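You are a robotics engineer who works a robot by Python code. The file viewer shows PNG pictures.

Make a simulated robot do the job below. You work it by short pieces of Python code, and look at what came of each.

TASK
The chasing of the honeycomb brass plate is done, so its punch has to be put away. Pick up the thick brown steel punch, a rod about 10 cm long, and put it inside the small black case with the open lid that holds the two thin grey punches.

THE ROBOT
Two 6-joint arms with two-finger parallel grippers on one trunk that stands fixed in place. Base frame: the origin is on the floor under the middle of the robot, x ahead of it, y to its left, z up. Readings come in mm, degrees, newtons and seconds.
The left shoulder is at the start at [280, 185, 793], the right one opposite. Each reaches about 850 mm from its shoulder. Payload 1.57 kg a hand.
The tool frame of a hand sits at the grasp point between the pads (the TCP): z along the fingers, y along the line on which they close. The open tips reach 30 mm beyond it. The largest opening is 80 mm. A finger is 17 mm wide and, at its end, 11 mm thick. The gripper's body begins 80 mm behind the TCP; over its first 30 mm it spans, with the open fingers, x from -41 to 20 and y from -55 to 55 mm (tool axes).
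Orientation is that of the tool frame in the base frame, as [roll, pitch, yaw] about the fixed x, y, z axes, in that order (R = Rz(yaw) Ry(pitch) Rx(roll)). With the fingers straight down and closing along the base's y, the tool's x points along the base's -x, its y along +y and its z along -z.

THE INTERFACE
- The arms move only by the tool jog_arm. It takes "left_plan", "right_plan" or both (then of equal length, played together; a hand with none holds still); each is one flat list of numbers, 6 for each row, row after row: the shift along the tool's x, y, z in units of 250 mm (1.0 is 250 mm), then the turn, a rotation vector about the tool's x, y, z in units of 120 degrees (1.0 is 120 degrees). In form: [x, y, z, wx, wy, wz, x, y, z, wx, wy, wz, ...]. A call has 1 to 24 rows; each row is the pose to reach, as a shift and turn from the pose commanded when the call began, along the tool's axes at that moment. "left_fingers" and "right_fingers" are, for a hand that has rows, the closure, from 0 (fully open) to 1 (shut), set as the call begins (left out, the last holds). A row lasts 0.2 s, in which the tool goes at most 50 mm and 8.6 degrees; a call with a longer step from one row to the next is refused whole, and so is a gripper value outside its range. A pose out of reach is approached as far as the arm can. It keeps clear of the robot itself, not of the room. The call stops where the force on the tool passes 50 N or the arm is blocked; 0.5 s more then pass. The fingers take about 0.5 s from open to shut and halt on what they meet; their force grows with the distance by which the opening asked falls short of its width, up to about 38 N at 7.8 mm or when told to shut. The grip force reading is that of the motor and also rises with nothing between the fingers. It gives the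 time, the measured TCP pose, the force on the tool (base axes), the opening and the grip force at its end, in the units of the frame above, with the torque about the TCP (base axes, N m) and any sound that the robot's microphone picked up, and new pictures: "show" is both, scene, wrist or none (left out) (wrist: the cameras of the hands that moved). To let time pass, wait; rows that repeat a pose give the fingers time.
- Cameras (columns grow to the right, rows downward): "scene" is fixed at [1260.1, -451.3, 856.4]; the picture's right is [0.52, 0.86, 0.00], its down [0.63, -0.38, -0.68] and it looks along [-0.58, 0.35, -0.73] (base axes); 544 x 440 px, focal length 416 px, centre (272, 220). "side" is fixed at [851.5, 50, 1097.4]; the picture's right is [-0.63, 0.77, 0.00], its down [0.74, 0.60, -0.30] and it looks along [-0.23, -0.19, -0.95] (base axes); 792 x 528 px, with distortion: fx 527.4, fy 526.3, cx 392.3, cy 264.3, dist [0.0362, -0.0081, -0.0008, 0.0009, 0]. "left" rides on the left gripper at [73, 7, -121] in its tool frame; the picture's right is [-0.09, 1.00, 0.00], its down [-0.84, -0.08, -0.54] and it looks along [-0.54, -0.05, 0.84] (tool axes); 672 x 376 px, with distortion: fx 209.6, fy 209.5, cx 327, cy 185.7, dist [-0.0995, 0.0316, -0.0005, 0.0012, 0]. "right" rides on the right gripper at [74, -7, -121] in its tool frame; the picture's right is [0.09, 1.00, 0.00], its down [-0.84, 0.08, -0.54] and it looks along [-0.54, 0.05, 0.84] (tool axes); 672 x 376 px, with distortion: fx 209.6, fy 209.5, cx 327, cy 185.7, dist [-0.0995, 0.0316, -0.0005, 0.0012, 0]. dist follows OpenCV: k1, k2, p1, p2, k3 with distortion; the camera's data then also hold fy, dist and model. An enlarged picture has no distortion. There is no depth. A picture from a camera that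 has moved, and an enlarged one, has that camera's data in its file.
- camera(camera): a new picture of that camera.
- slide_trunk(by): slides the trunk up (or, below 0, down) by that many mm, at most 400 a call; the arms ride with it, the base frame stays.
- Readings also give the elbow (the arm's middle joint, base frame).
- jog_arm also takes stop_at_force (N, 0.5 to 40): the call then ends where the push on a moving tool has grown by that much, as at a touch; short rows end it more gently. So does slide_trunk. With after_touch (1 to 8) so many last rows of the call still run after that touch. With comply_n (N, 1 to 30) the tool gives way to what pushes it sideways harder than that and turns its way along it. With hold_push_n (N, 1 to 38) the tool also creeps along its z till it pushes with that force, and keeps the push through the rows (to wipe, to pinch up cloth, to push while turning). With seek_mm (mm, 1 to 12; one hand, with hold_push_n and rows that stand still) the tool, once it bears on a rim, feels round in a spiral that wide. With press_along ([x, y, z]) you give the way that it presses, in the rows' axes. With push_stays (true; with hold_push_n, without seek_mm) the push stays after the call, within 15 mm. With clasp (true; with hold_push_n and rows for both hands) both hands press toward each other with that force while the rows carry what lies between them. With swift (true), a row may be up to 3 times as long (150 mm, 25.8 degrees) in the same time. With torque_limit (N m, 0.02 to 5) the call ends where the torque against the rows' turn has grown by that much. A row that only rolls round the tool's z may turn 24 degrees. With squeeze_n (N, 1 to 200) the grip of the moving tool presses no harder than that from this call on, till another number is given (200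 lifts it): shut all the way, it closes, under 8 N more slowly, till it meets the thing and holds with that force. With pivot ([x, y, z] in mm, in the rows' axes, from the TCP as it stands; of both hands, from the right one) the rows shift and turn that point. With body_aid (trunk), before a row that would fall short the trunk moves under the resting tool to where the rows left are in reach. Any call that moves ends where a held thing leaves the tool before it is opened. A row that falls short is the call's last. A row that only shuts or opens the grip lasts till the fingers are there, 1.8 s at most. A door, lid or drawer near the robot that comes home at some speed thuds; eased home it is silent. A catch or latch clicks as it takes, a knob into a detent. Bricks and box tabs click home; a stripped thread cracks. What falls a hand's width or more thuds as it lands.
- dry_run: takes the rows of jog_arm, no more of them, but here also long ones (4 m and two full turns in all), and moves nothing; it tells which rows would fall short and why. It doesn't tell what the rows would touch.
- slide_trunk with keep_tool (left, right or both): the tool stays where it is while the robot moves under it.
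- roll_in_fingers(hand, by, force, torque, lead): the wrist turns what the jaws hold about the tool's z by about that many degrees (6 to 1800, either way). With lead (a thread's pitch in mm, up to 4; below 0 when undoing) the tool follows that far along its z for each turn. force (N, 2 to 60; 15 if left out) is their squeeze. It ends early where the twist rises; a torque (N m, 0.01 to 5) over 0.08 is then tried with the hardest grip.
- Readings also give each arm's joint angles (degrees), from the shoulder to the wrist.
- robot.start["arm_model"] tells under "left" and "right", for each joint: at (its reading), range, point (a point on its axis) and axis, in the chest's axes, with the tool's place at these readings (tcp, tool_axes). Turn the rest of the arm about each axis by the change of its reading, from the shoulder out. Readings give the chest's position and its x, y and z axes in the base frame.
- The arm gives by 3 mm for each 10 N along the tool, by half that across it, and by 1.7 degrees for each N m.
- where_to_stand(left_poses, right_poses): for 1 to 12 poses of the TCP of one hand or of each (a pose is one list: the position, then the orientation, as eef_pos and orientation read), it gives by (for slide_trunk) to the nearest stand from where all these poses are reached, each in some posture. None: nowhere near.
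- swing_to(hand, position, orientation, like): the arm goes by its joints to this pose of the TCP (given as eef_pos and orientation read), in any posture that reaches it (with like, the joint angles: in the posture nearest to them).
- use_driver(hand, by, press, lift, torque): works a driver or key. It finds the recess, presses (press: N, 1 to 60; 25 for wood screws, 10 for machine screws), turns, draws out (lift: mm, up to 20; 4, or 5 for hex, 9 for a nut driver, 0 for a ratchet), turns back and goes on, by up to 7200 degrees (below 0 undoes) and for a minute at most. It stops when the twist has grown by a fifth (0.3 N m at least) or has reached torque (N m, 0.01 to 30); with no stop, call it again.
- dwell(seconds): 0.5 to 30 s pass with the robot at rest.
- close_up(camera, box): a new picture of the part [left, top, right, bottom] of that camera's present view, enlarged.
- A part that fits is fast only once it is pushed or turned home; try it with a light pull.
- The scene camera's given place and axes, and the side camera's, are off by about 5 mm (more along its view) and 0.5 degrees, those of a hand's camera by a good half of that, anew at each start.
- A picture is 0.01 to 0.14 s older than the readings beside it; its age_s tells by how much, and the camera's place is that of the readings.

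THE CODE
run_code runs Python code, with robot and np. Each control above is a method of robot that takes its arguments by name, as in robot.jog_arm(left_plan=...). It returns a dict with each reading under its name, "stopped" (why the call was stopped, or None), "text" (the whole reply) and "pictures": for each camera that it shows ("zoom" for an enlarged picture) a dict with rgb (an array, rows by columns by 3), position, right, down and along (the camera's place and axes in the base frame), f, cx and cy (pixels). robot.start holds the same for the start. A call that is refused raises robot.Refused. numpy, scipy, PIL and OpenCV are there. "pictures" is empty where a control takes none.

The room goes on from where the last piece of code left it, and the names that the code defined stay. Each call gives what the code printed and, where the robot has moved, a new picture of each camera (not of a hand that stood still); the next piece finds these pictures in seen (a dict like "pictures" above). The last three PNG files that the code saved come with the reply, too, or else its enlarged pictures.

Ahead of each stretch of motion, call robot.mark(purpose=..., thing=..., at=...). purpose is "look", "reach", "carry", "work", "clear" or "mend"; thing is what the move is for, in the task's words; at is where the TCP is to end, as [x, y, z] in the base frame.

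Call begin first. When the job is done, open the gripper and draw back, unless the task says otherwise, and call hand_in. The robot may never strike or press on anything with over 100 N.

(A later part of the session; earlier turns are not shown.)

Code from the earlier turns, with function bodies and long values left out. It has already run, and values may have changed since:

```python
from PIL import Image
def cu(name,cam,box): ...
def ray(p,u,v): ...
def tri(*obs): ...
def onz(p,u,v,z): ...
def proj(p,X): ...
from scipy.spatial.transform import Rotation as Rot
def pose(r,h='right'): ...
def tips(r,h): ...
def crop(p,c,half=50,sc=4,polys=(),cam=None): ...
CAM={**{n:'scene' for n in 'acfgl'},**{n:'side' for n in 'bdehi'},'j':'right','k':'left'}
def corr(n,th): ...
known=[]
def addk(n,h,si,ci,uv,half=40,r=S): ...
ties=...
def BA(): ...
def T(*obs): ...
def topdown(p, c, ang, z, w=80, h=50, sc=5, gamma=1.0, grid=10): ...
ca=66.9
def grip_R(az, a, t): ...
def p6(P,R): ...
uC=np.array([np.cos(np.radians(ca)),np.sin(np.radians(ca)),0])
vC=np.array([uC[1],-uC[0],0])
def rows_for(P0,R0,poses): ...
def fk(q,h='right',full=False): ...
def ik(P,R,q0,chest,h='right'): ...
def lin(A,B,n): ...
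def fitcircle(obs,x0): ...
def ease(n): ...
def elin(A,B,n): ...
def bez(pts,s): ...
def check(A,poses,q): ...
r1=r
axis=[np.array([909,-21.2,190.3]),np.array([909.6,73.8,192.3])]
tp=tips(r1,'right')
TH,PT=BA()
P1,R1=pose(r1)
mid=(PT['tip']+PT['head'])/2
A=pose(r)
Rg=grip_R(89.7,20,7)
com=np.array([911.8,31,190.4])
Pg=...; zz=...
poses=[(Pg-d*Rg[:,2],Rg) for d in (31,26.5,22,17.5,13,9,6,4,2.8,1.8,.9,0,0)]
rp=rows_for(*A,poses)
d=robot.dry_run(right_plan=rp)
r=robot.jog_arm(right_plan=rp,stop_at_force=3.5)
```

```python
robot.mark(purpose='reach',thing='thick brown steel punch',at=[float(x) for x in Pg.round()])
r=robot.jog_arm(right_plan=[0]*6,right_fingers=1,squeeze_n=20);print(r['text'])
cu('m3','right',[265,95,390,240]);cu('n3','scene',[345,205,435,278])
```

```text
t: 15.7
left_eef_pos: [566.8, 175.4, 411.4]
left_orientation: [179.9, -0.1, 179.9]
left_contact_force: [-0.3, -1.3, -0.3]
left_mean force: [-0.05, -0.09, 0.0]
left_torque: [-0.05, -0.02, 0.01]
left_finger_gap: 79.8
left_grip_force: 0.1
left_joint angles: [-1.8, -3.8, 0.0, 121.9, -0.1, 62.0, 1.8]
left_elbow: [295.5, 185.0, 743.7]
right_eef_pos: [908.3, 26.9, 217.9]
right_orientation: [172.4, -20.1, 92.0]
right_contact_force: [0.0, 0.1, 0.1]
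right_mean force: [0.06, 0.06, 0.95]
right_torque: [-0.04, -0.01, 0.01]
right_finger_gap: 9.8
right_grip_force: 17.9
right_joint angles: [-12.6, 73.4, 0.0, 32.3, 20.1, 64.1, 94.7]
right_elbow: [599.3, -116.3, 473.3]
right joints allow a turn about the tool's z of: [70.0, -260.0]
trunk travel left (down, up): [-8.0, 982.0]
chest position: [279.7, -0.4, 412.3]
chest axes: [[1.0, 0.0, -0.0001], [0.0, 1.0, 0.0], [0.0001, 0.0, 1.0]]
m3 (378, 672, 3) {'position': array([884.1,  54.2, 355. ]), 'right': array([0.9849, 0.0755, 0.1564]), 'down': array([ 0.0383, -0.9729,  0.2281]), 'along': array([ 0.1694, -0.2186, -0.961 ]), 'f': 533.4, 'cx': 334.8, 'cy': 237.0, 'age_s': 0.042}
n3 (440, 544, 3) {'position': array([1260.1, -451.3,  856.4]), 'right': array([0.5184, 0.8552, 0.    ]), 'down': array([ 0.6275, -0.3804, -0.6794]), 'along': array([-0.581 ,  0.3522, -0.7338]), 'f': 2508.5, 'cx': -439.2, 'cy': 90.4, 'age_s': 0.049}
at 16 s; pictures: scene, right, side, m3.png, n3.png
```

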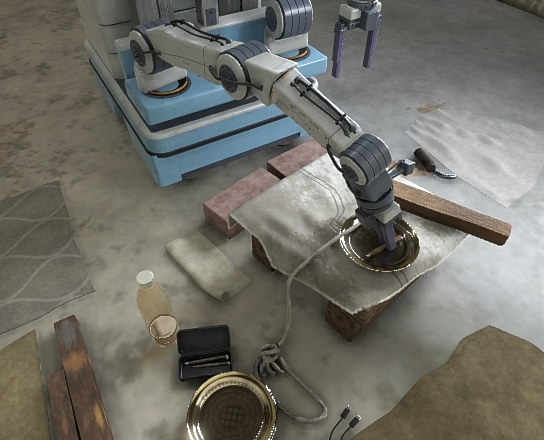

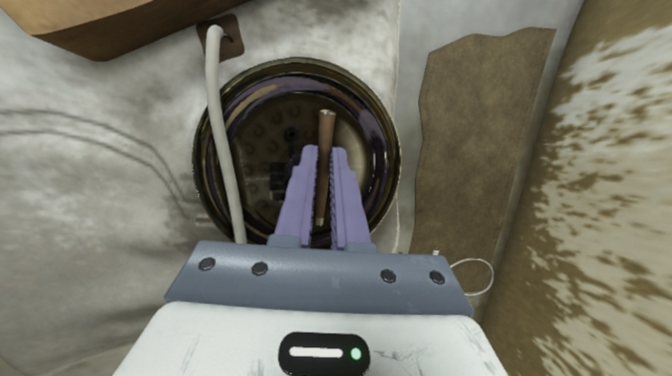

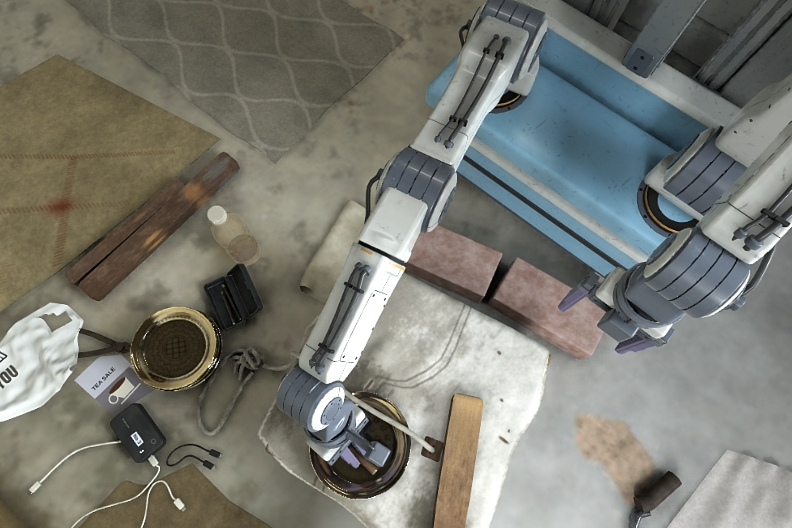

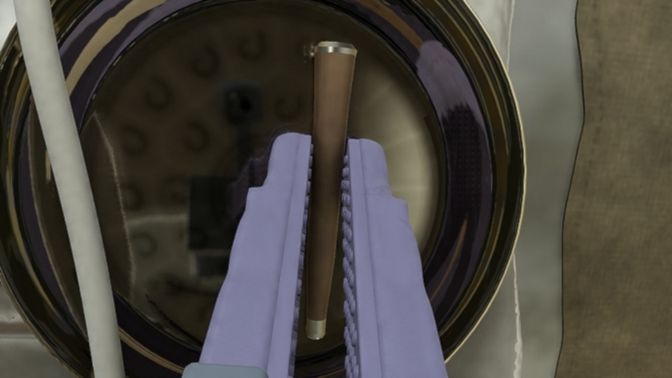

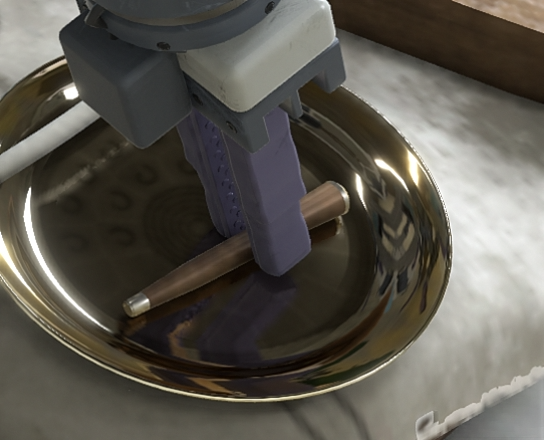

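```python
rg=r;A=pose(r)
m_t=A[1].T@(mid-A[0]);m_t[1]=0
ax_t=A[1].T@np.array([0,1,.022]);ax_t[1]=0;ax_t/=np.linalg.norm(ax_t);print(m_t,ax_t,np.degrees(np.arctan2(ax_t[2],ax_t[0])))
Cc=np.array([869.5,-379.6,0.])-1.3*uC
Rp=grip_R(ca+180,19.5,-12)
Mh=Cc+5*vC+[0,0,48]
def zx_R(z,az):
    z=z/np.linalg.norm(z);u=np.array([np.cos(np.radians(az)),np.sin(np.radians(az)),0]);x=u-z*(u@z);x/=np.linalg.norm(x)
    return np.array([x,np.cross(z,x),z]).T
M0=A[0]+A[1]@m_t
ctrl=[M0,M0+[-6,-12,110],[860,-150,330],[850,-340,300],Mh+[-8,3,130],Mh]
def at(s):
    k=np.clip((s-.04)/(.88-.04),0,1);k=.5*k+.5*k*k*(3-2*k)
    R=zx_R(bez([A[1][:,2],[.25,0,-.97],Rp[:,2]],k),89.6+(ca+180-89.6)*k)
    return bez(ctrl,s)-R@m_t,R
ss=np.linspace(0,1,401);pp=[at(s) for s in ss]
cost=np.r_[0,np.cumsum([max(np.linalg.norm(a[0]-b[0])/46,np.degrees(Rot.from_matrix(a[1].T@b[1]).magnitude())/8.2) for a,b in zip(pp[:-1],pp[1:])])]
w=np.array([.3,.7]+[1]*20+[.65,.25]);print(cost[-1],w.sum())
poses=[at(np.interp(c*cost[-1],cost,ss)) for c in np.cumsum(w)/w.sum()]
check(A,poses,r['right_joint angles'])
import itertools
hand=np.array(list(itertools.product([-41,0,20],[-55,0,55],[-80,-130]))+list(itertools.product([60,100],[-23,9],[-112,-150]))+list(itertools.product([-45,45],[-45,45],[-150,-225]))+[m_t+48*ax_t,m_t-48*ax_t])
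def bott(P,R):
    X=P+hand@R.T;dr=np.hypot(X[:,0]-758.7,X[:,1]+425)-33;dz=np.maximum(X[:,2]-226,0);return np.hypot(np.maximum(dr,0),dz).min()
print([(round(bott(*p)),)+tuple((p[0]+p[1]@m_t).round()) for p in poses])
rp=rows_for(*A,poses);d=robot.dry_run(right_plan=rp);print(d['text'])
```

```text
[-11.51790963   0.          25.38179332] [0.94588483 0.         0.32450253] 18.93543889789208
22.178009622229585 21.9
[907.  24. 232.] [-12.  72.   0.  32.  20.  65.  95.] 0.0 step 14.0 0.2
[903.  14. 256.] [-12.  67.   0.  37.  19.  65.  90.] 0.0 step 27.0 4.5
[896.  -5. 277.] [-11.  62.   0.  44.  17.  63.  82.] 0.0 step 29.0 8.3
[889. -26. 292.] [-10.  57.   0.  50.  15.  62.  73.] 0.0 step 27.0 8.3
[882. -49. 302.] [-9. 54.  0. 55. 13. 61. 65.] 0.0 step 26.0 8.3
[876. -72. 309.] [-7. 51.  0. 59. 11. 60. 56.] 0.0 step 25.0 8.3
[871. -96. 312.] [-6. 49.  0. 62.  9. 58. 48.] 0.0 step 25.0 8.3
[ 866. -120.  314.] [-4. 47.  0. 65.  7. 58. 39.] 0.0 step 24.0 8.3
[ 861. -143.  314.] [-3. 46.  0. 67.  5. 57. 31.] 0.0 step 23.0 8.3
[ 858. -165.  312.] [-1. 45.  0. 69.  2. 56. 22.] 0.0 step 23.0 8.3
[ 855. -187.  309.] [ 0. 45.  0. 70.  0. 55. 14.] 0.0 step 22.0 8.3
[ 852. -208.  305.] [ 2. 45.  0. 71. -2. 54.  6.] 0.0 step 22.0 8.3
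[ 851. -228.  300.] [ 3. 45.  0. 71. -4. 54. -2.] 0.0 step 21.0 8.3
[ 849. -249.  293.] [ 4. 46.  0. 72. -7. 53. -9.] 0.0 step 22.0 8.3
[ 849. -269.  284.] [  5.  47.   0.  71.  -9.  53. -17.] 0.0 step 22.0 8.3
[ 849. -288.  273.] [  7.  49.   0.  71. -12.  52. -24.] 0.0 step 22.0 8.3
[ 850. -307.  260.] [  8.  51.   0.  69. -15.  52. -31.] 0.0 step 23.0 8.3
[ 851. -326.  243.] [  8.  53.   0.  68. -18.  51. -38.] 0.0 step 25.0 8.3
[ 853. -343.  223.] [  9.  57.   0.  65. -21.  51. -44.] 0.0 step 27.0 8.3
[ 856. -358.  197.] [ 10.  61.   0.  62. -24.  51. -50.] 0.0 step 30.0 8.3
[ 861. -371.  162.] [ 10.  68.   0.  57. -27.  52. -57.] 0.0 step 37.0 8.3
[ 865. -380.  117.] [ 11.  75.   0.  51. -28.  51. -58.] 0.0 step 46.0 2.1
[ 867. -382.   87.] [ 11.  80.   0.  46. -29.  50. -58.] 0.0 step 30.0 0.0
[ 867. -383.   75.] [ 11.  82.   0.  44. -29.  50. -58.] 0.0 step 12.0 0.0
[(356, np.float64(911.0), np.float64(22.0), np.float64(204.0)), (354, np.float64(907.0), np.float64(12.0), np.float64(228.0)), (341, np.float64(902.0), np.float64(-8.0), np.float64(251.0)), (324, np.float64(897.0), np.float64(-30.0), np.float64(266.0)), (307, np.float64(892.0), np.float64(-53.0), np.float64(276.0)), (292, np.float64(887.0), np.float64(-77.0), np.float64(283.0)), (277, np.float64(883.0), np.float64(-101.0), np.float64(288.0)), (265, np.float64(879.0), np.float64(-124.0), np.float64(290.0)), (255, np.float64(876.0), np.float64(-147.0), np.float64(290.0)), (243, np.float64(873.0), np.float64(-168.0), np.float64(289.0)), (226, np.float64(870.0), np.float64(-190.0), np.float64(286.0)), (200, np.float64(868.0), np.float64(-210.0), np.float64(282.0)), (173, np.float64(866.0), np.float64(-230.0), np.float64(277.0)), (147, np.float64(865.0), np.float64(-250.0), np.float64(269.0)), (122, np.float64(864.0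), np.float64(-269.0), np.float64(260.0)), (99, np.float64(863.0), np.float64(-288.0), np.float64(249.0)), (80, np.float64(862.0), np.float64(-307.0), np.float64(235.0)), (64, np.float64(863.0), np.float64(-325.0), np.float64(218.0)), (55, np.float64(863.0), np.float64(-342.0), np.float64(197.0)), (52, np.float64(865.0), np.float64(-358.0), np.float64(170.0)), (56, np.float64(867.0), np.float64(-371.0), np.float64(135.0)), (30, np.float64(871.0), np.float64(-380.0), np.float64(90.0)), (18, np.float64(873.0), np.float64(-382.0), np.float64(60.0)), (19, np.float64(874.0), np.float64(-383.0), np.float64(48.0))]
every row is in reach
at 16 s; pictures: scene, side
```

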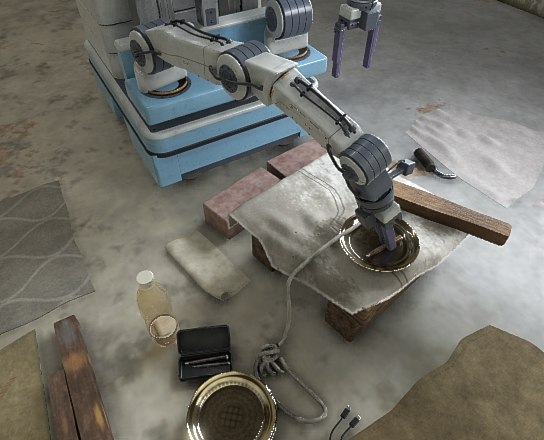

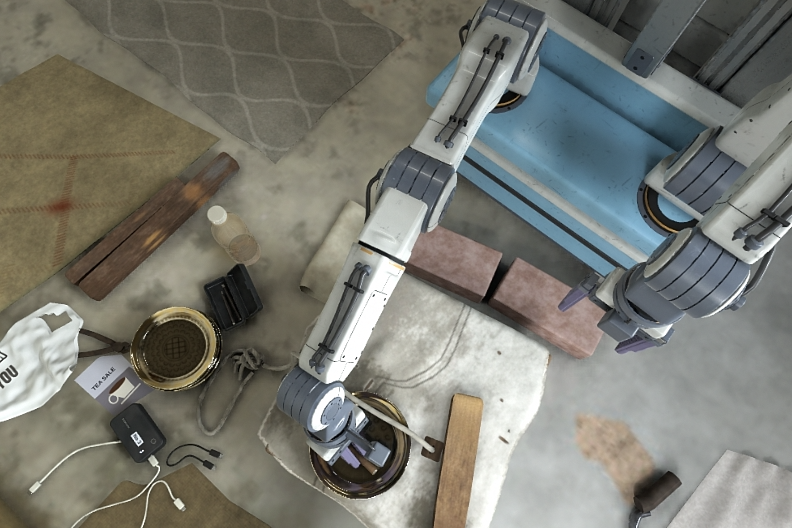

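```python
Pf=Cc+5*vC+[0,0,16]-Rp@m_t
robot.mark(purpose='carry',thing='thick brown steel punch into the small black case',at=[float(x) for x in Pf.round()])
lift=[at(np.interp(c,cost,ss)) for c in (.15,.55,1.0)]
r=robot.jog_arm(right_plan=rows_for(*A,lift));print(r['text'])
cu('m4','right',[265,95,390,240]);cu('n4','scene',[345,205,435,278])
```

```text
t: 16.9
left_eef_pos: [566.8, 175.4, 411.4]
left_orientation: [179.9, -0.1, 179.9]
left_contact_force: [-0.2, -0.9, 0.0]
left_torque: [0.02, -0.03, -0.01]
left_finger_gap: 79.8
left_grip_force: 0.1
left_joint angles: [-1.8, -3.8, 0.0, 121.9, -0.1, 62.0, 1.8]
left_elbow: [295.5, 185.0, 743.7]
right_eef_pos: [902.6, 15.2, 256.5]
right_orientation: [170.7, -18.3, 96.4]
right_contact_force: [-0.4, 0.5, -0.4]
right_torque: [0.04, 0.0, -0.02]
right_finger_gap: 9.8
right_grip_force: 18.4
right_joint angles: [-12.1, 67.0, 0.0, 38.0, 18.9, 64.6, 90.5]
right_elbow: [588.7, -121.3, 512.4]
right joints allow a turn about the tool's z of: [80.0, -260.0]
trunk travel left (down, up): [-8.0, 982.0]
chest position: [279.7, -0.4, 412.3]
chest axes: [[1.0, 0.0, -0.0001], [0.0, 1.0, 0.0], [0.0001, 0.0, 1.0]]
m4 (378, 672, 3) {'position': array([871.5,  45.1, 389.9]), 'right': array([0.9722, 0.1447, 0.184 ]), 'down': array([ 0.0949, -0.9621,  0.2555]), 'along': array([ 0.214 , -0.231 , -0.9491]), 'f': 533.4, 'cx': 334.8, 'cy': 237.0, 'age_s': 0.017}
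n4 (440, 544, 3) {'position': array([1260.1, -451.3,  856.4]), 'right': array([0.5184, 0.8552, 0.    ]), 'down': array([ 0.6275, -0.3804, -0.6794]), 'along': array([-0.581 ,  0.3522, -0.7338]), 'f': 2508.5, 'cx': -439.2, 'cy': 90.4, 'age_s': 0.091}
at 17 s; pictures: scene, right, side, m4.png, n4.png
```

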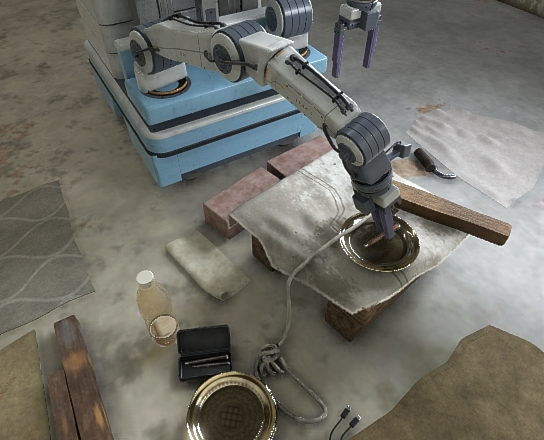

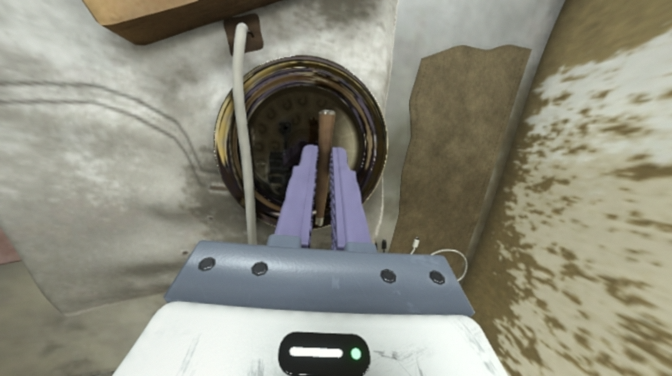

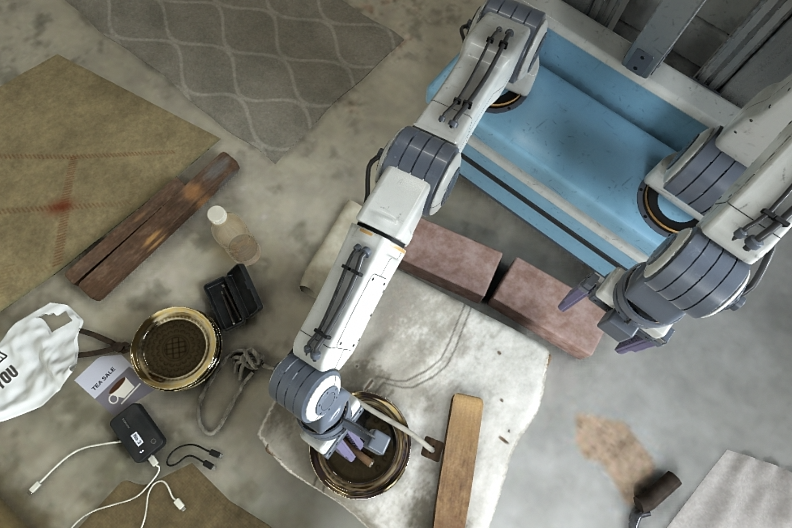

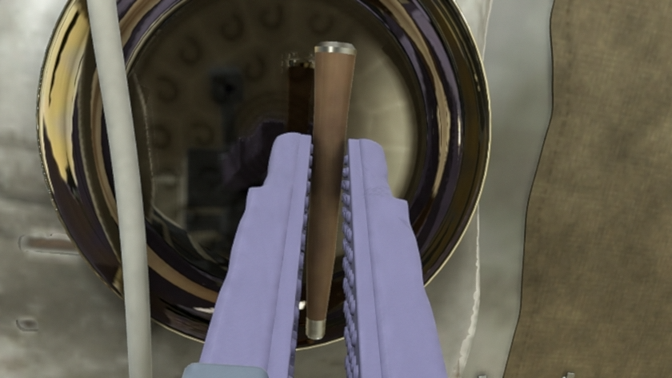

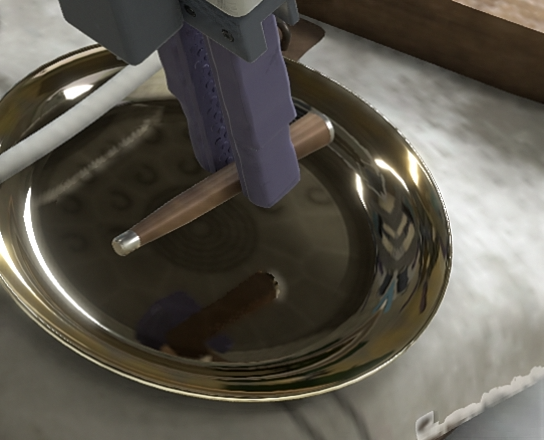

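```python
A2=lift[-1]
w=np.array([.35,.75]+[1]*19+[.85,.55,.2])
poses=[at(np.interp(1+c*(cost[-1]-1),cost,ss)) for c in np.cumsum(w)/w.sum()]
A2=pose(r)
rp=rows_for(*A2,poses);d=robot.dry_run(right_plan=rp);print(d['text'])
assert 'every row' in d['text']
robot.mark(purpose='carry',thing='thick brown steel punch into the small black case',at=[float(x) for x in Pf.round()])
r=robot.jog_arm(right_plan=rp);print(r['text']);print(p6(*poses[-1]));r5=r
cu('m5','right',[265,95,390,240]);cu('n5','scene',[155,305,260,390]);cu('p5','side',[175,235,295,345])
```

```text
every row is in reach
t: 22.3
left_eef_pos: [566.8, 175.4, 411.4]
left_orientation: [179.9, -0.1, 179.9]
left_contact_force: [1.4, -0.7, -0.4]
left_torque: [0.0, -0.04, 0.0]
left_finger_gap: 79.8
left_grip_force: 0.1
left_joint angles: [-1.8, -3.8, 0.0, 121.9, 0.0, 61.9, 1.8]
left_elbow: [295.5, 185.0, 743.7]
right_eef_pos: [867.9, -382.4, 72.6]
right_orientation: [-167.1, -19.0, -117.3]
right_contact_force: [0.3, 0.0, -0.8]
right_torque: [0.03, -0.01, -0.01]
right_finger_gap: 9.8
right_grip_force: 18.7
right_joint angles: [10.9, 81.6, 0.0, 44.9, -28.8, 49.5, -57.6]
right_elbow: [604.2, -246.8, 426.5]
right joints allow a turn about the tool's z of: [230.0, -110.0]
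trunk travel left (down, up): [-8.0, 982.0]
chest position: [279.7, -0.4, 412.3]
chest axes: [[1.0, 0.0, -0.0001], [0.0, 1.0, 0.0], [0.0001, 0.0, 1.0]]
[867.3425732191062, -382.6856032483705, 75.16383255897277, -167.29287799533853, -19.05722718267998, -117.31082660581693]
m5 (378, 672, 3) {'position': array([ 834.5, -401.5,  208.9]), 'right': array([-0.9361,  0.3017, -0.1806]), 'down': array([0.2627, 0.9415, 0.2108]), 'along': array([ 0.2337,  0.1499, -0.9607]), 'f': 533.4, 'cx': 334.8, 'cy': 237.0, 'age_s': 0.045}
n5 (440, 544, 3) {'position': array([1260.1, -451.3,  856.4]), 'right': array([0.5184, 0.8552, 0.    ]), 'down': array([ 0.6275, -0.3804, -0.6794]), 'along': array([-0.581 ,  0.3522, -0.7338]), 'f': 2154.4, 'cx': 605.9, 'cy': -440.0, 'age_s': 0.086}
p5 (524, 792, 3) {'position': array([ 851.5,   50. , 1097.4]), 'right': array([-0.6339,  0.7734,  0.    ]), 'down': array([ 0.7371,  0.6042, -0.3028]), 'along': array([-0.2342, -0.1919, -0.9531]), 'f': 2509.3, 'cx': 1141.5, 'cy': 139.4, 'age_s': 0.061}
at 22 s; pictures: scene, right, side, m5.png, n5.png, p5.png
```

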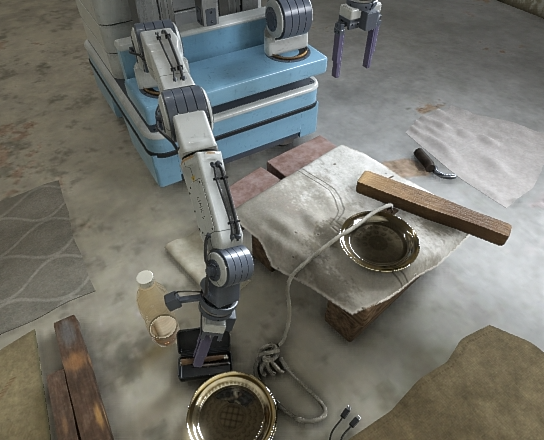

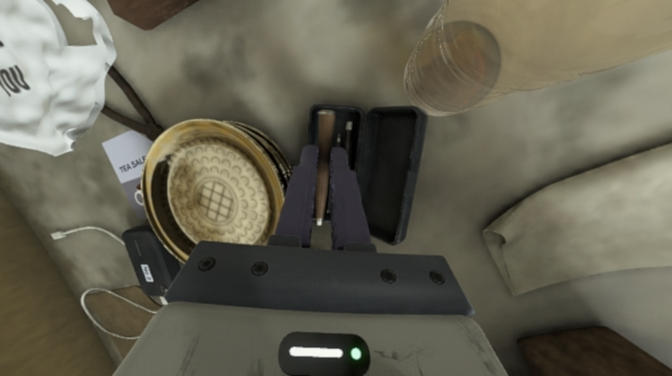

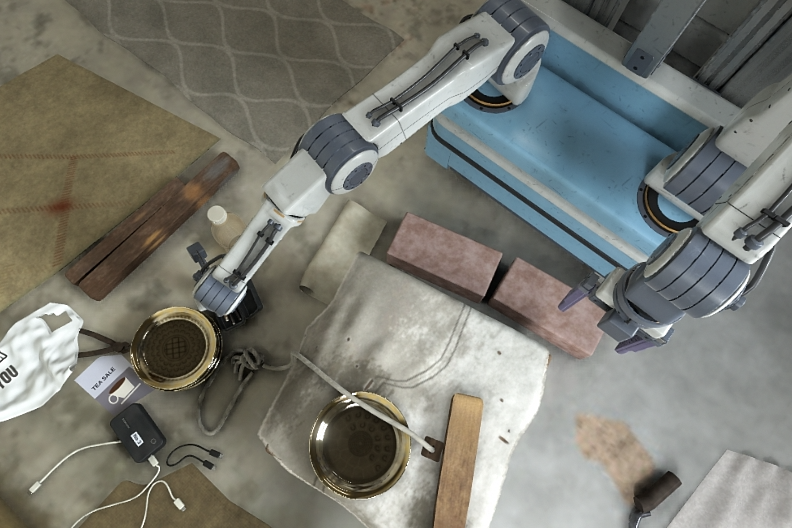

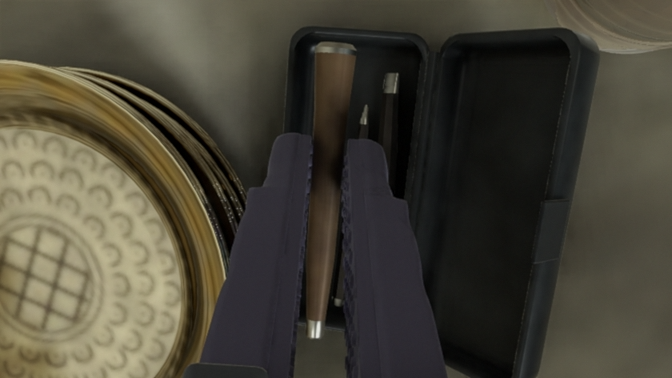

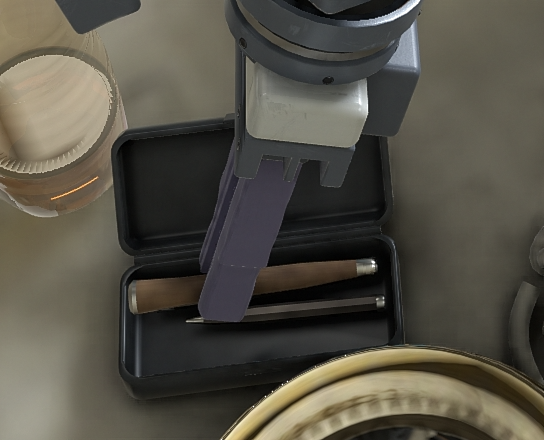

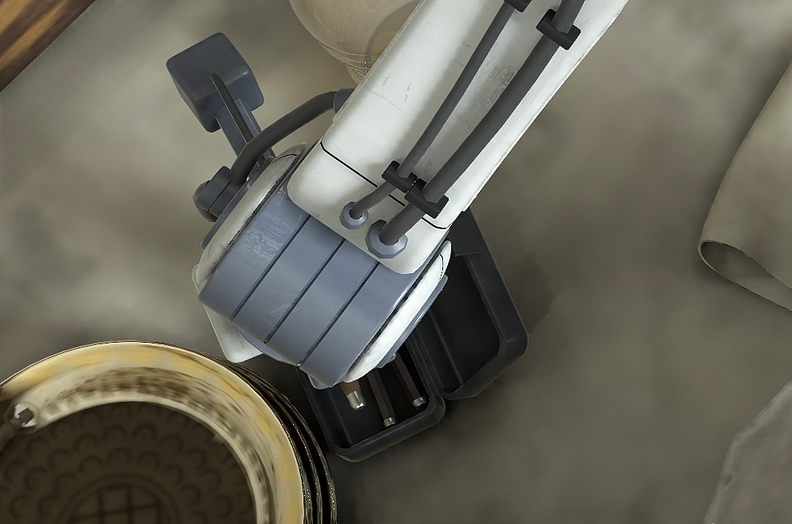

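```python
CAM.update(m5='right',n5='scene',p5='side')
ties['t1t'].append(('m5',391,73));ties['t2t'].append(('m5',366,104))
ties['htip']=[('m5',314,337),('n5',376,266),('p5',359,407)]
ties['hhead']=[('m5',335,43),('n5',131,298)]
TH,PT=BA()
A=pose(r)
def uvz(X):return np.array([(X-Cc)@uC,(X-Cc)@vC,X[2]]).round(1)
print('seen',uvz(PT['htip']),uvz(PT['hhead']),'model',uvz(A[0]+A[1]@(m_t-47*ax_t)),uvz(A[0]+A[1]@(m_t+47*ax_t)))
for k in('t1t','t1h','t2t','t2h'):print(k,uvz(PT[k]))
Image.fromarray(np.vstack([topdown(corr(n_,TH),Cc,ca,18,70,32,6,.5) for n_ in ('c','d','m5')])).save('o.png')
```

```text
[[ 1.81  7.75 -0.38  0.57 -0.47 -0.34]
 [-1.17 -1.97 -1.56 -0.01  0.44 -0.19]
 [ 3.08  4.03  1.17 -0.16  0.14 -0.05]
 [ 0.06 -0.23  0.38  0.02  0.02  0.02]] cost 35.9380831819816 max 2.8700145476114987
tip [911.7 -22.1 188.4] [0.4 0.4 0.9]
head [912.   71.7 191.8] [0.4 0.5 1.1]
t1t [ 843.  -416.7    5. ] [0.5 0.4 1.5]
t1h [ 874.6 -332.6    6.2] [0.6 0.5 1.6]
t2t [ 855.3 -409.     3.6] [0.4 0.4 1.5]
t2h [ 889.5 -336.8    5.9] [0.6 0.5 1.6]
cap [ 758.7 -425.3  223.8] [0.7 0.6 1.2]
dishc [890.5  24.6 182.5] [0.5 0.6 1.2]
stackc [ 996.2 -382.    30.7] [0.8 0.8 2. ]
cloth [ 726.3 -194.     1.4] [1.3 1.1 2.3]
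htip [ 891.  -338.7   42.5] [0.4 0.4 1. ]
hhead [ 854.7 -426.3   43.7] [0.5 0.5 1.5]
seen [47.4  3.7 42.5] [-47.5   4.7  43.7] model [47.5  5.5 45. ] [-46.5   5.4  45.9]
t1t [-43.3  -9.8   5. ]
t1h [ 46.5 -13.7   6.2]
t2t [-31.3  -1.5   3.6]
t2h [48.5  1.6  5.9]
at 22 s; pictures: o.png
```

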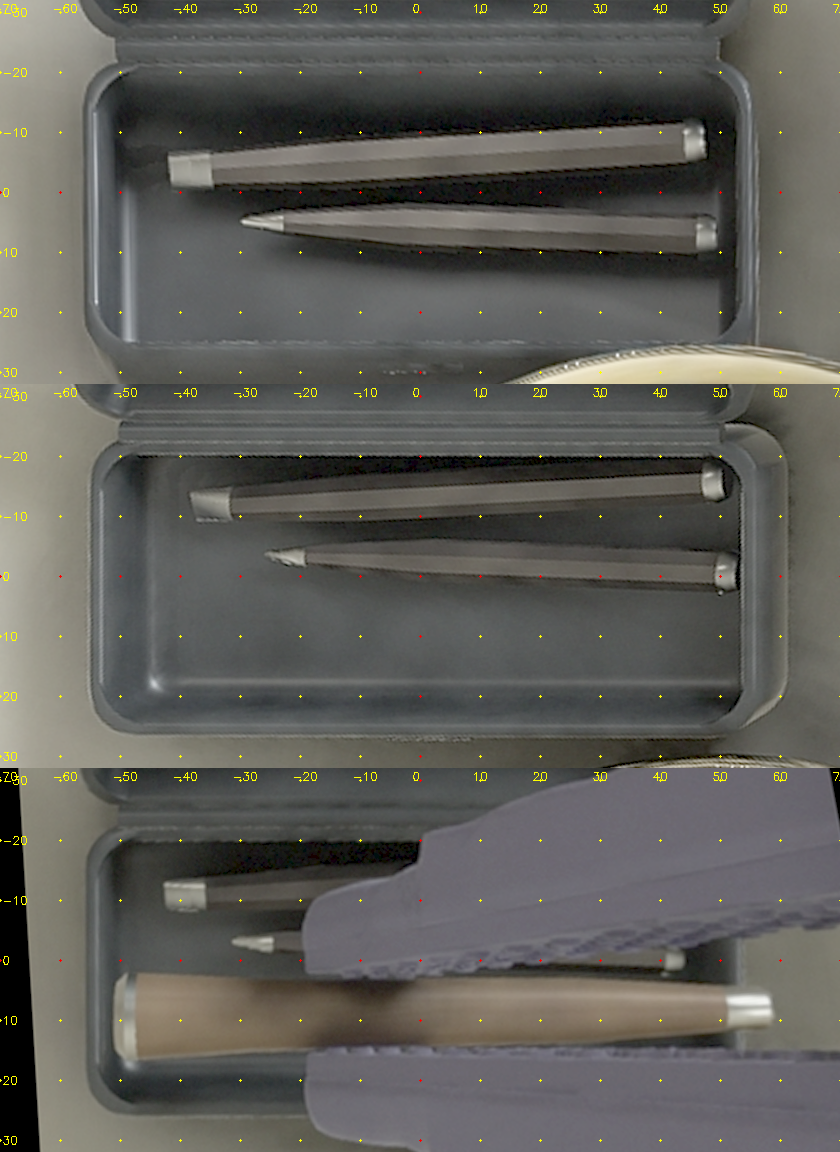

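```python
poses=[(A[0]+np.array([0,0,-d])+vC*.6*d/29,A[1]) for d in (3,7.5,12,16.5,20.5,23.5,25.5,27,28,29)]
rp=rows_for(*A,poses);d=robot.dry_run(right_plan=rp);print(d['text'])
assert 'every row' in d['text']
robot.mark(purpose='carry',thing='thick brown steel punch into the small black case',at=[float(x) for x in poses[-1][0].round()])
r=robot.jog_arm(right_plan=rp,stop_at_force=2.5);print(r['text'])
B=pose(r);print('model',uvz(B[0]+B[1]@(m_t-47*ax_t)),uvz(B[0]+B[1]@(m_t+47*ax_t)))
cu('m6','right',[265,95,390,240]);cu('n6','scene',[160,315,250,395])
```

```text
every row is in reach
t: 24.8
left_eef_pos: [566.8, 175.4, 411.4]
left_orientation: [179.9, -0.1, 179.9]
left_contact_force: [0.5, 0.6, 0.0]
left_torque: [0.03, -0.01, -0.03]
left_finger_gap: 79.8
left_grip_force: 0.0
left_joint angles: [-1.8, -3.8, 0.0, 121.9, -0.1, 62.0, 1.8]
left_elbow: [295.5, 185.0, 743.7]
right_eef_pos: [869.6, -382.9, 45.2]
right_orientation: [-167.0, -19.0, -117.3]
right_contact_force: [0.5, 0.2, -0.6]
right_torque: [0.01, 0.02, 0.03]
right_finger_gap: 9.8
right_grip_force: 18.2
right_joint angles: [10.9, 87.2, 0.0, 38.4, -28.5, 50.2, -58.2]
right_elbow: [604.2, -250.5, 392.9]
right joints allow a turn about the tool's z of: [230.0, -110.0]
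trunk travel left (down, up): [-8.0, 982.0]
chest position: [279.7, -0.4, 412.3]
chest axes: [[1.0, 0.0, -0.0001], [0.0, 1.0, 0.0], [0.0001, 0.0, 1.0]]
model [47.7  7.3 17.6] [-46.3   7.3  18.5]
m6 (378, 672, 3) {'position': array([ 835.1, -403. ,  181.2]), 'right': array([-0.9359,  0.302 , -0.1811]), 'down': array([0.263 , 0.9414, 0.2109]), 'along': array([ 0.2342,  0.1497, -0.9606]), 'f': 533.4, 'cx': 334.8, 'cy': 237.0, 'age_s': 0.034}
n6 (440, 544, 3) {'position': array([1260.1, -451.3,  856.4]), 'right': array([0.5184, 0.8552, 0.    ]), 'down': array([ 0.6275, -0.3804, -0.6794]), 'along': array([-0.581 ,  0.3522, -0.7338]), 'f': 2289.0, 'cx': 640.5, 'cy': -522.5, 'age_s': 0.042}
at 25 s; pictures: scene, right, side, m6.png, n6.png
```

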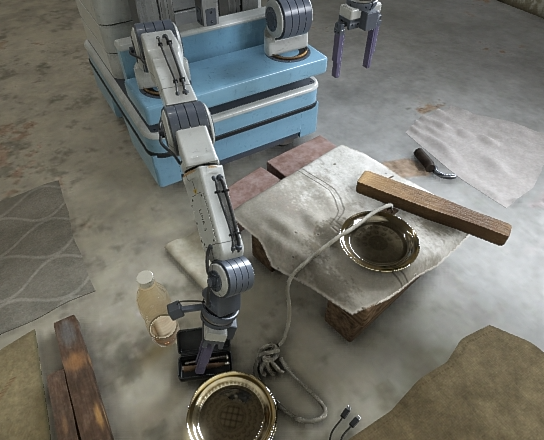

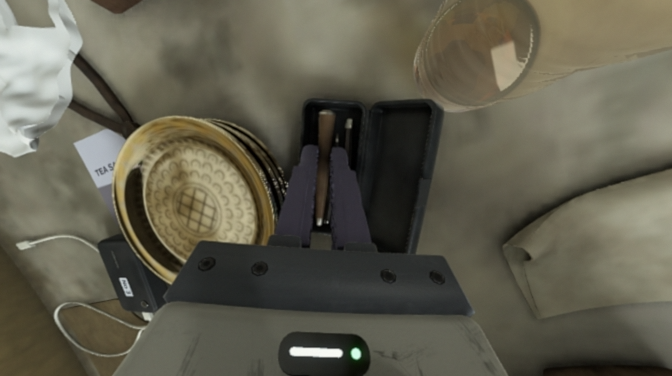

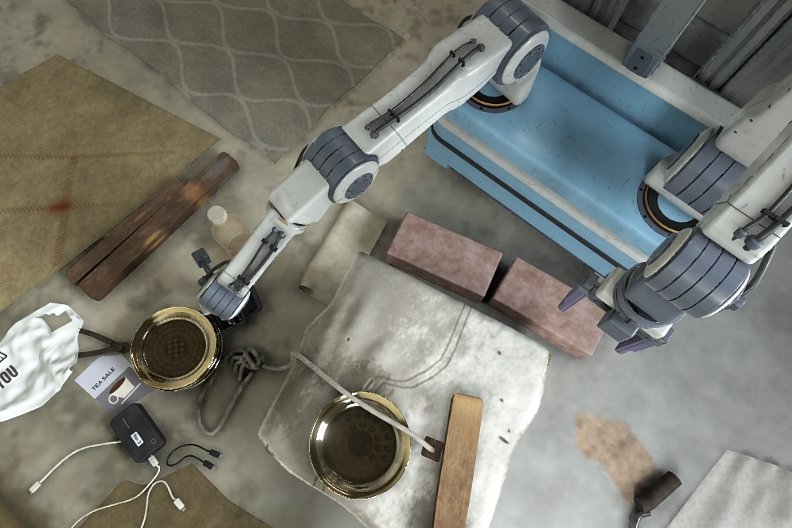

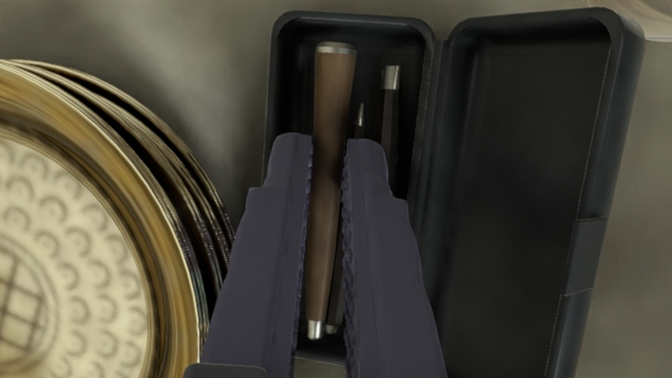

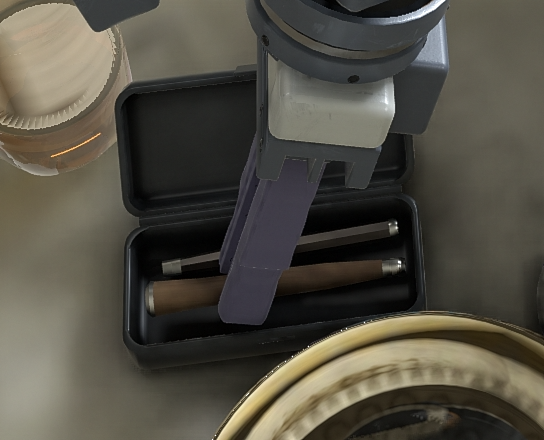

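```python
A=pose(r)
Pend=A[0]-130*A[1][:,2]+15*vC
robot.mark(purpose='clear',thing='thick brown steel punch in the small black case',at=[float(x) for x in Pend.round()])
Q=(A[0]-1.0*vC+[0,0,-.5],A[1])
r=robot.jog_arm(right_plan=rows_for(*A,[Q,Q]),right_fingers=0.825);print(r['text'])
cu('m7','right',[265,95,390,240]);cu('n7','scene',[160,315,250,395])
```

```text
t: 25.3
left_eef_pos: [566.8, 175.4, 411.4]
left_orientation: [179.9, -0.1, 179.9]
left_contact_force: [-0.4, 0.5, -0.4]
left_torque: [-0.03, 0.03, -0.01]
left_finger_gap: 79.8
left_grip_force: 0.0
left_joint angles: [-1.8, -3.8, 0.0, 121.9, -0.1, 61.9, 1.8]
left_elbow: [295.5, 185.0, 743.7]
right_eef_pos: [868.7, -381.3, 45.0]
right_orientation: [-167.0, -19.1, -117.3]
right_contact_force: [0.0, -0.7, 2.1]
right_torque: [-0.01, 0.0, -0.05]
right_finger_gap: 13.8
right_grip_force: 0.1
right_joint angles: [10.9, 86.9, 0.0, 39.1, -28.7, 49.9, -57.9]
right_elbow: [603.8, -244.4, 396.5]
right joints allow a turn about the tool's z of: [230.0, -110.0]
trunk travel left (down, up): [-8.0, 982.0]
chest position: [279.7, -0.4, 412.4]
chest axes: [[1.0, 0.0, 0.0], [0.0, 1.0, 0.0], [0.0, 0.0, 1.0]]
m7 (378, 672, 3) {'position': array([ 834.9, -401.3,  182. ]), 'right': array([-0.9361,  0.3001, -0.1833]), 'down': array([0.2604, 0.9419, 0.2123]), 'along': array([ 0.2363,  0.151 , -0.9599]), 'f': 533.4, 'cx': 334.8, 'cy': 237.0, 'age_s': 0.035}
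n7 (440, 544, 3) {'position': array([1260.1, -451.3,  856.4]), 'right': array([0.5184, 0.8552, 0.    ]), 'down': array([ 0.6275, -0.3804, -0.6794]), 'along': array([-0.581 ,  0.3522, -0.7338]), 'f': 2289.0, 'cx': 640.5, 'cy': -522.5, 'age_s': 0.042}
at 26 s; pictures: scene, right, side, m7.png, n7.png
```

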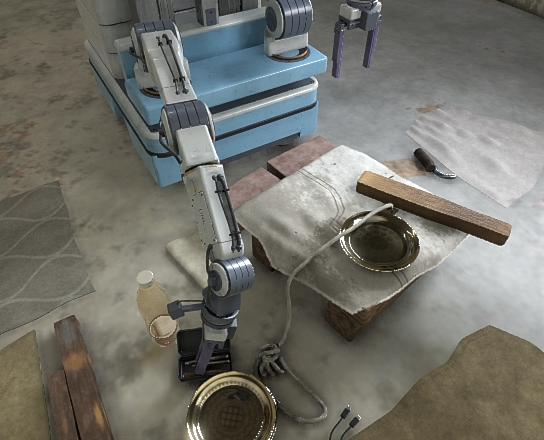

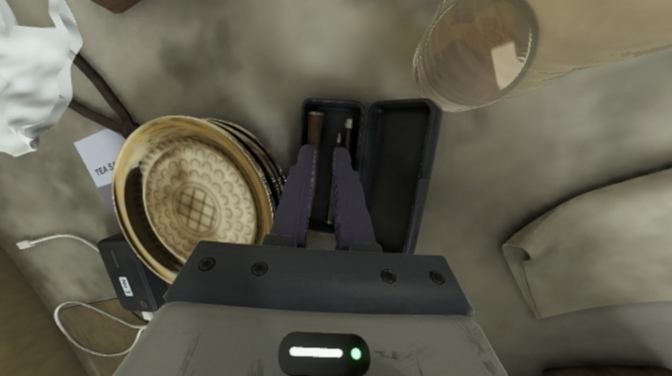

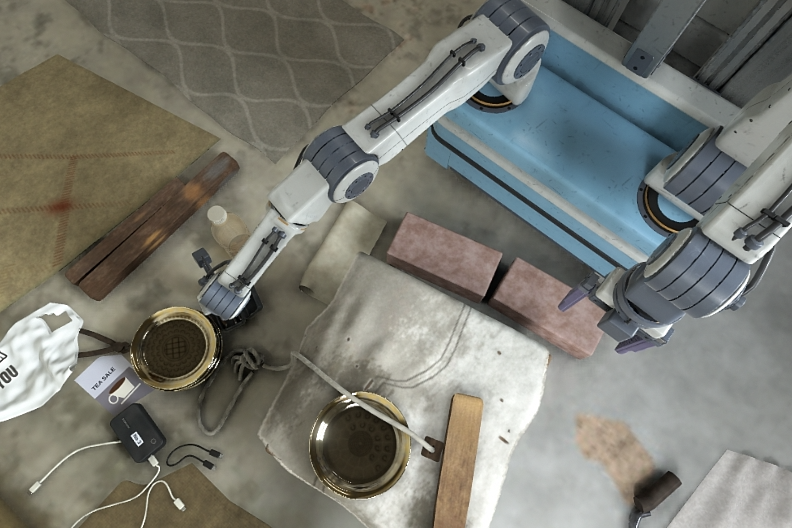

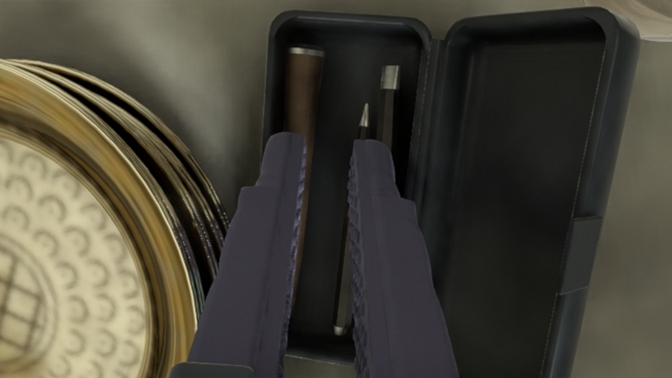

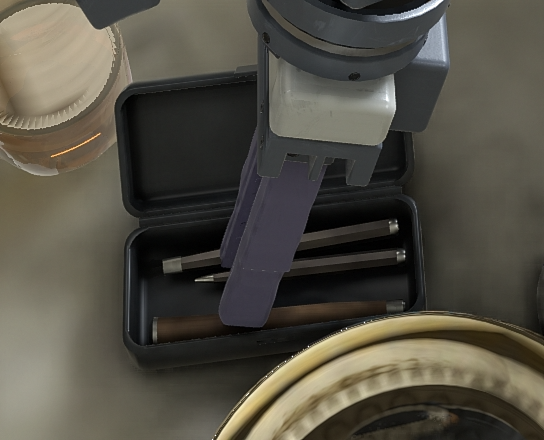

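```python
A=pose(r)
P1=A[0]+[0,0,65]+18*uC-4*vC;P2=A[0]+[0,0,190]+75*uC-35*vC
seg1=[(A[0]+(P1-A[0])*s,A[1]) for s in (.1,.35,.7,1)];seg2=elin((P1,A[1]),(P2,A[1]),5)
print([round(bott(*p)) for p in seg1+seg2])
d=robot.dry_run(right_plan=rows_for(*A,seg1+seg2));print(d['text']);assert 'every row' in d['text']
robot.mark(purpose='clear',thing='thick brown steel punch in the small black case',at=[float(x) for x in P2.round()])
r=robot.jog_arm(right_plan=rows_for(*A,seg1));print(r['stopped'],r['right_eef_pos'],r['right_contact_force'])
if r['stopped'] is None:
    r=robot.jog_arm(right_plan=rows_for(P1,A[1],seg2),right_fingers=0)
print(r['text'])
cu('n8','scene',[160,315,250,395]);cu('m8','right',[240,60,420,200]);cu('a8','side',[295,380,445,510])
```

```text
[21, 22, 25, 33, 43, 70, 81, 89, 92]
every row is in reach
None [870.1, -364.1, 109.5] [-0.6, 1.0, 0.2]
t: 28.8
left_eef_pos: [566.8, 175.4, 411.4]
left_orientation: [179.9, -0.1, 179.9]
left_contact_force: [-0.8, -0.4, 0.2]
left_torque: [-0.01, 0.01, -0.05]
left_finger_gap: 79.8
left_grip_force: 0.1
left_joint angles: [-1.8, -3.8, 0.0, 121.9, -0.1, 62.0, 1.8]
left_elbow: [295.5, 185.0, 743.7]
right_eef_pos: [866.9, -302.1, 234.6]
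right_orientation: [-167.1, -18.9, -117.1]
right_contact_force: [-0.5, 0.4, -0.7]
right_torque: [0.04, 0.01, 0.02]
right_finger_gap: 80.2
right_grip_force: 0.0
right_joint angles: [3.1, 59.7, 0.0, 58.5, -26.1, 59.9, -55.2]
right_elbow: [582.0, -203.6, 547.0]
right joints allow a turn about the tool's z of: [220.0, -110.0]
trunk travel left (down, up): [-8.0, 982.0]
chest position: [279.7, -0.4, 412.3]
chest axes: [[1.0, 0.0, -0.0001], [0.0, 1.0, 0.0], [0.0001, 0.0, 1.0]]
n8 (440, 544, 3) {'position': array([1260.1, -451.3,  856.4]), 'right': array([0.5184, 0.8552, 0.    ]), 'down': array([ 0.6275, -0.3804, -0.6794]), 'along': array([-0.581 ,  0.3522, -0.7338]), 'f': 2289.0, 'cx': 640.5, 'cy': -522.5, 'age_s': 0.093}
m8 (378, 672, 3) {'position': array([ 832.9, -320.9,  370.8]), 'right': array([-0.9358,  0.3029, -0.1802]), 'down': array([0.2634, 0.9408, 0.2135]), 'along': array([ 0.2342,  0.1523, -0.9601]), 'f': 539.7, 'cx': 328.2, 'cy': 340.0, 'age_s': 0.018}
a8 (524, 792, 3) {'position': array([ 851.5,   50. , 1097.4]), 'right': array([-0.6339,  0.7734,  0.    ]), 'down': array([ 0.7371,  0.6042, -0.3028]), 'along': array([-0.2342, -0.1919, -0.9531]), 'f': 2143.0, 'cx': 486.4, 'cy': -470.4, 'age_s': 0.067}
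at 29 s; pictures: scene, right, side, n8.png, m8.png, a8.png
```

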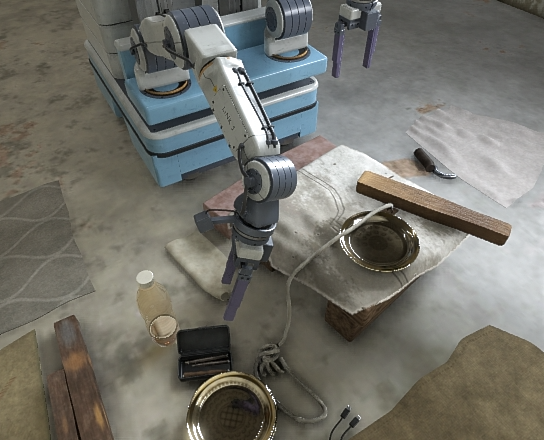

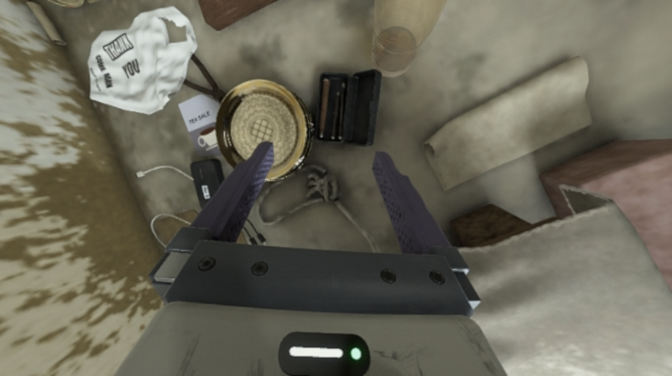

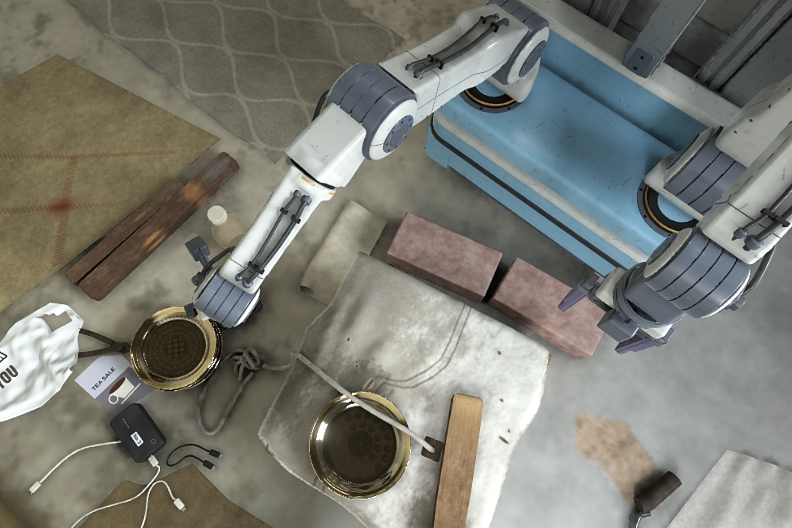

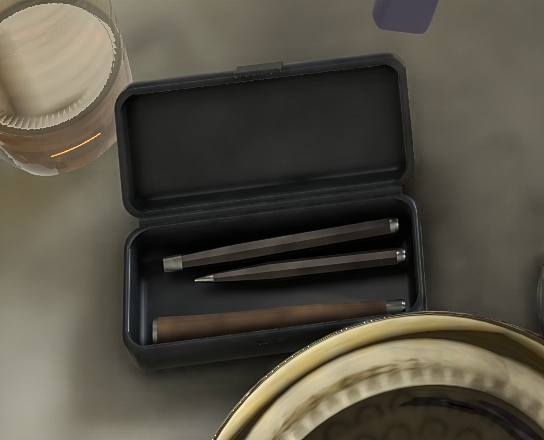

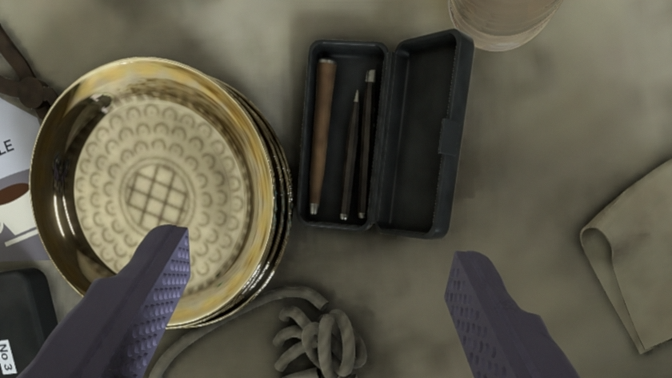

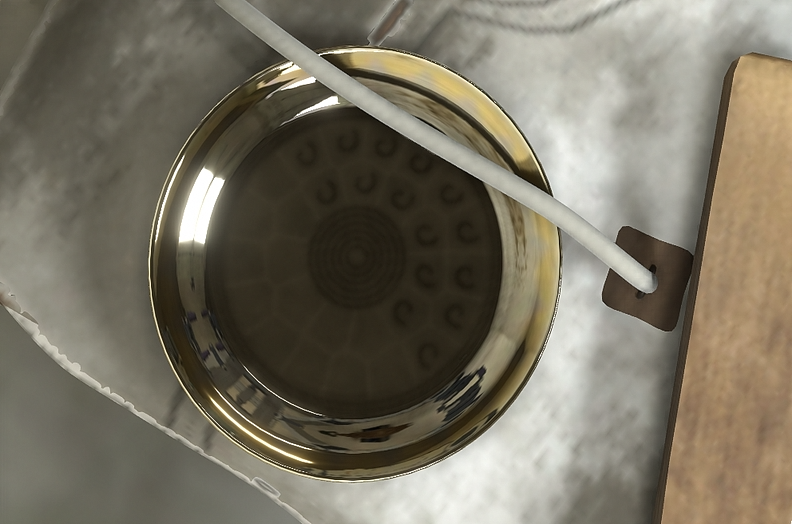

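Request:
hand_in()

```text
Handed in.
```

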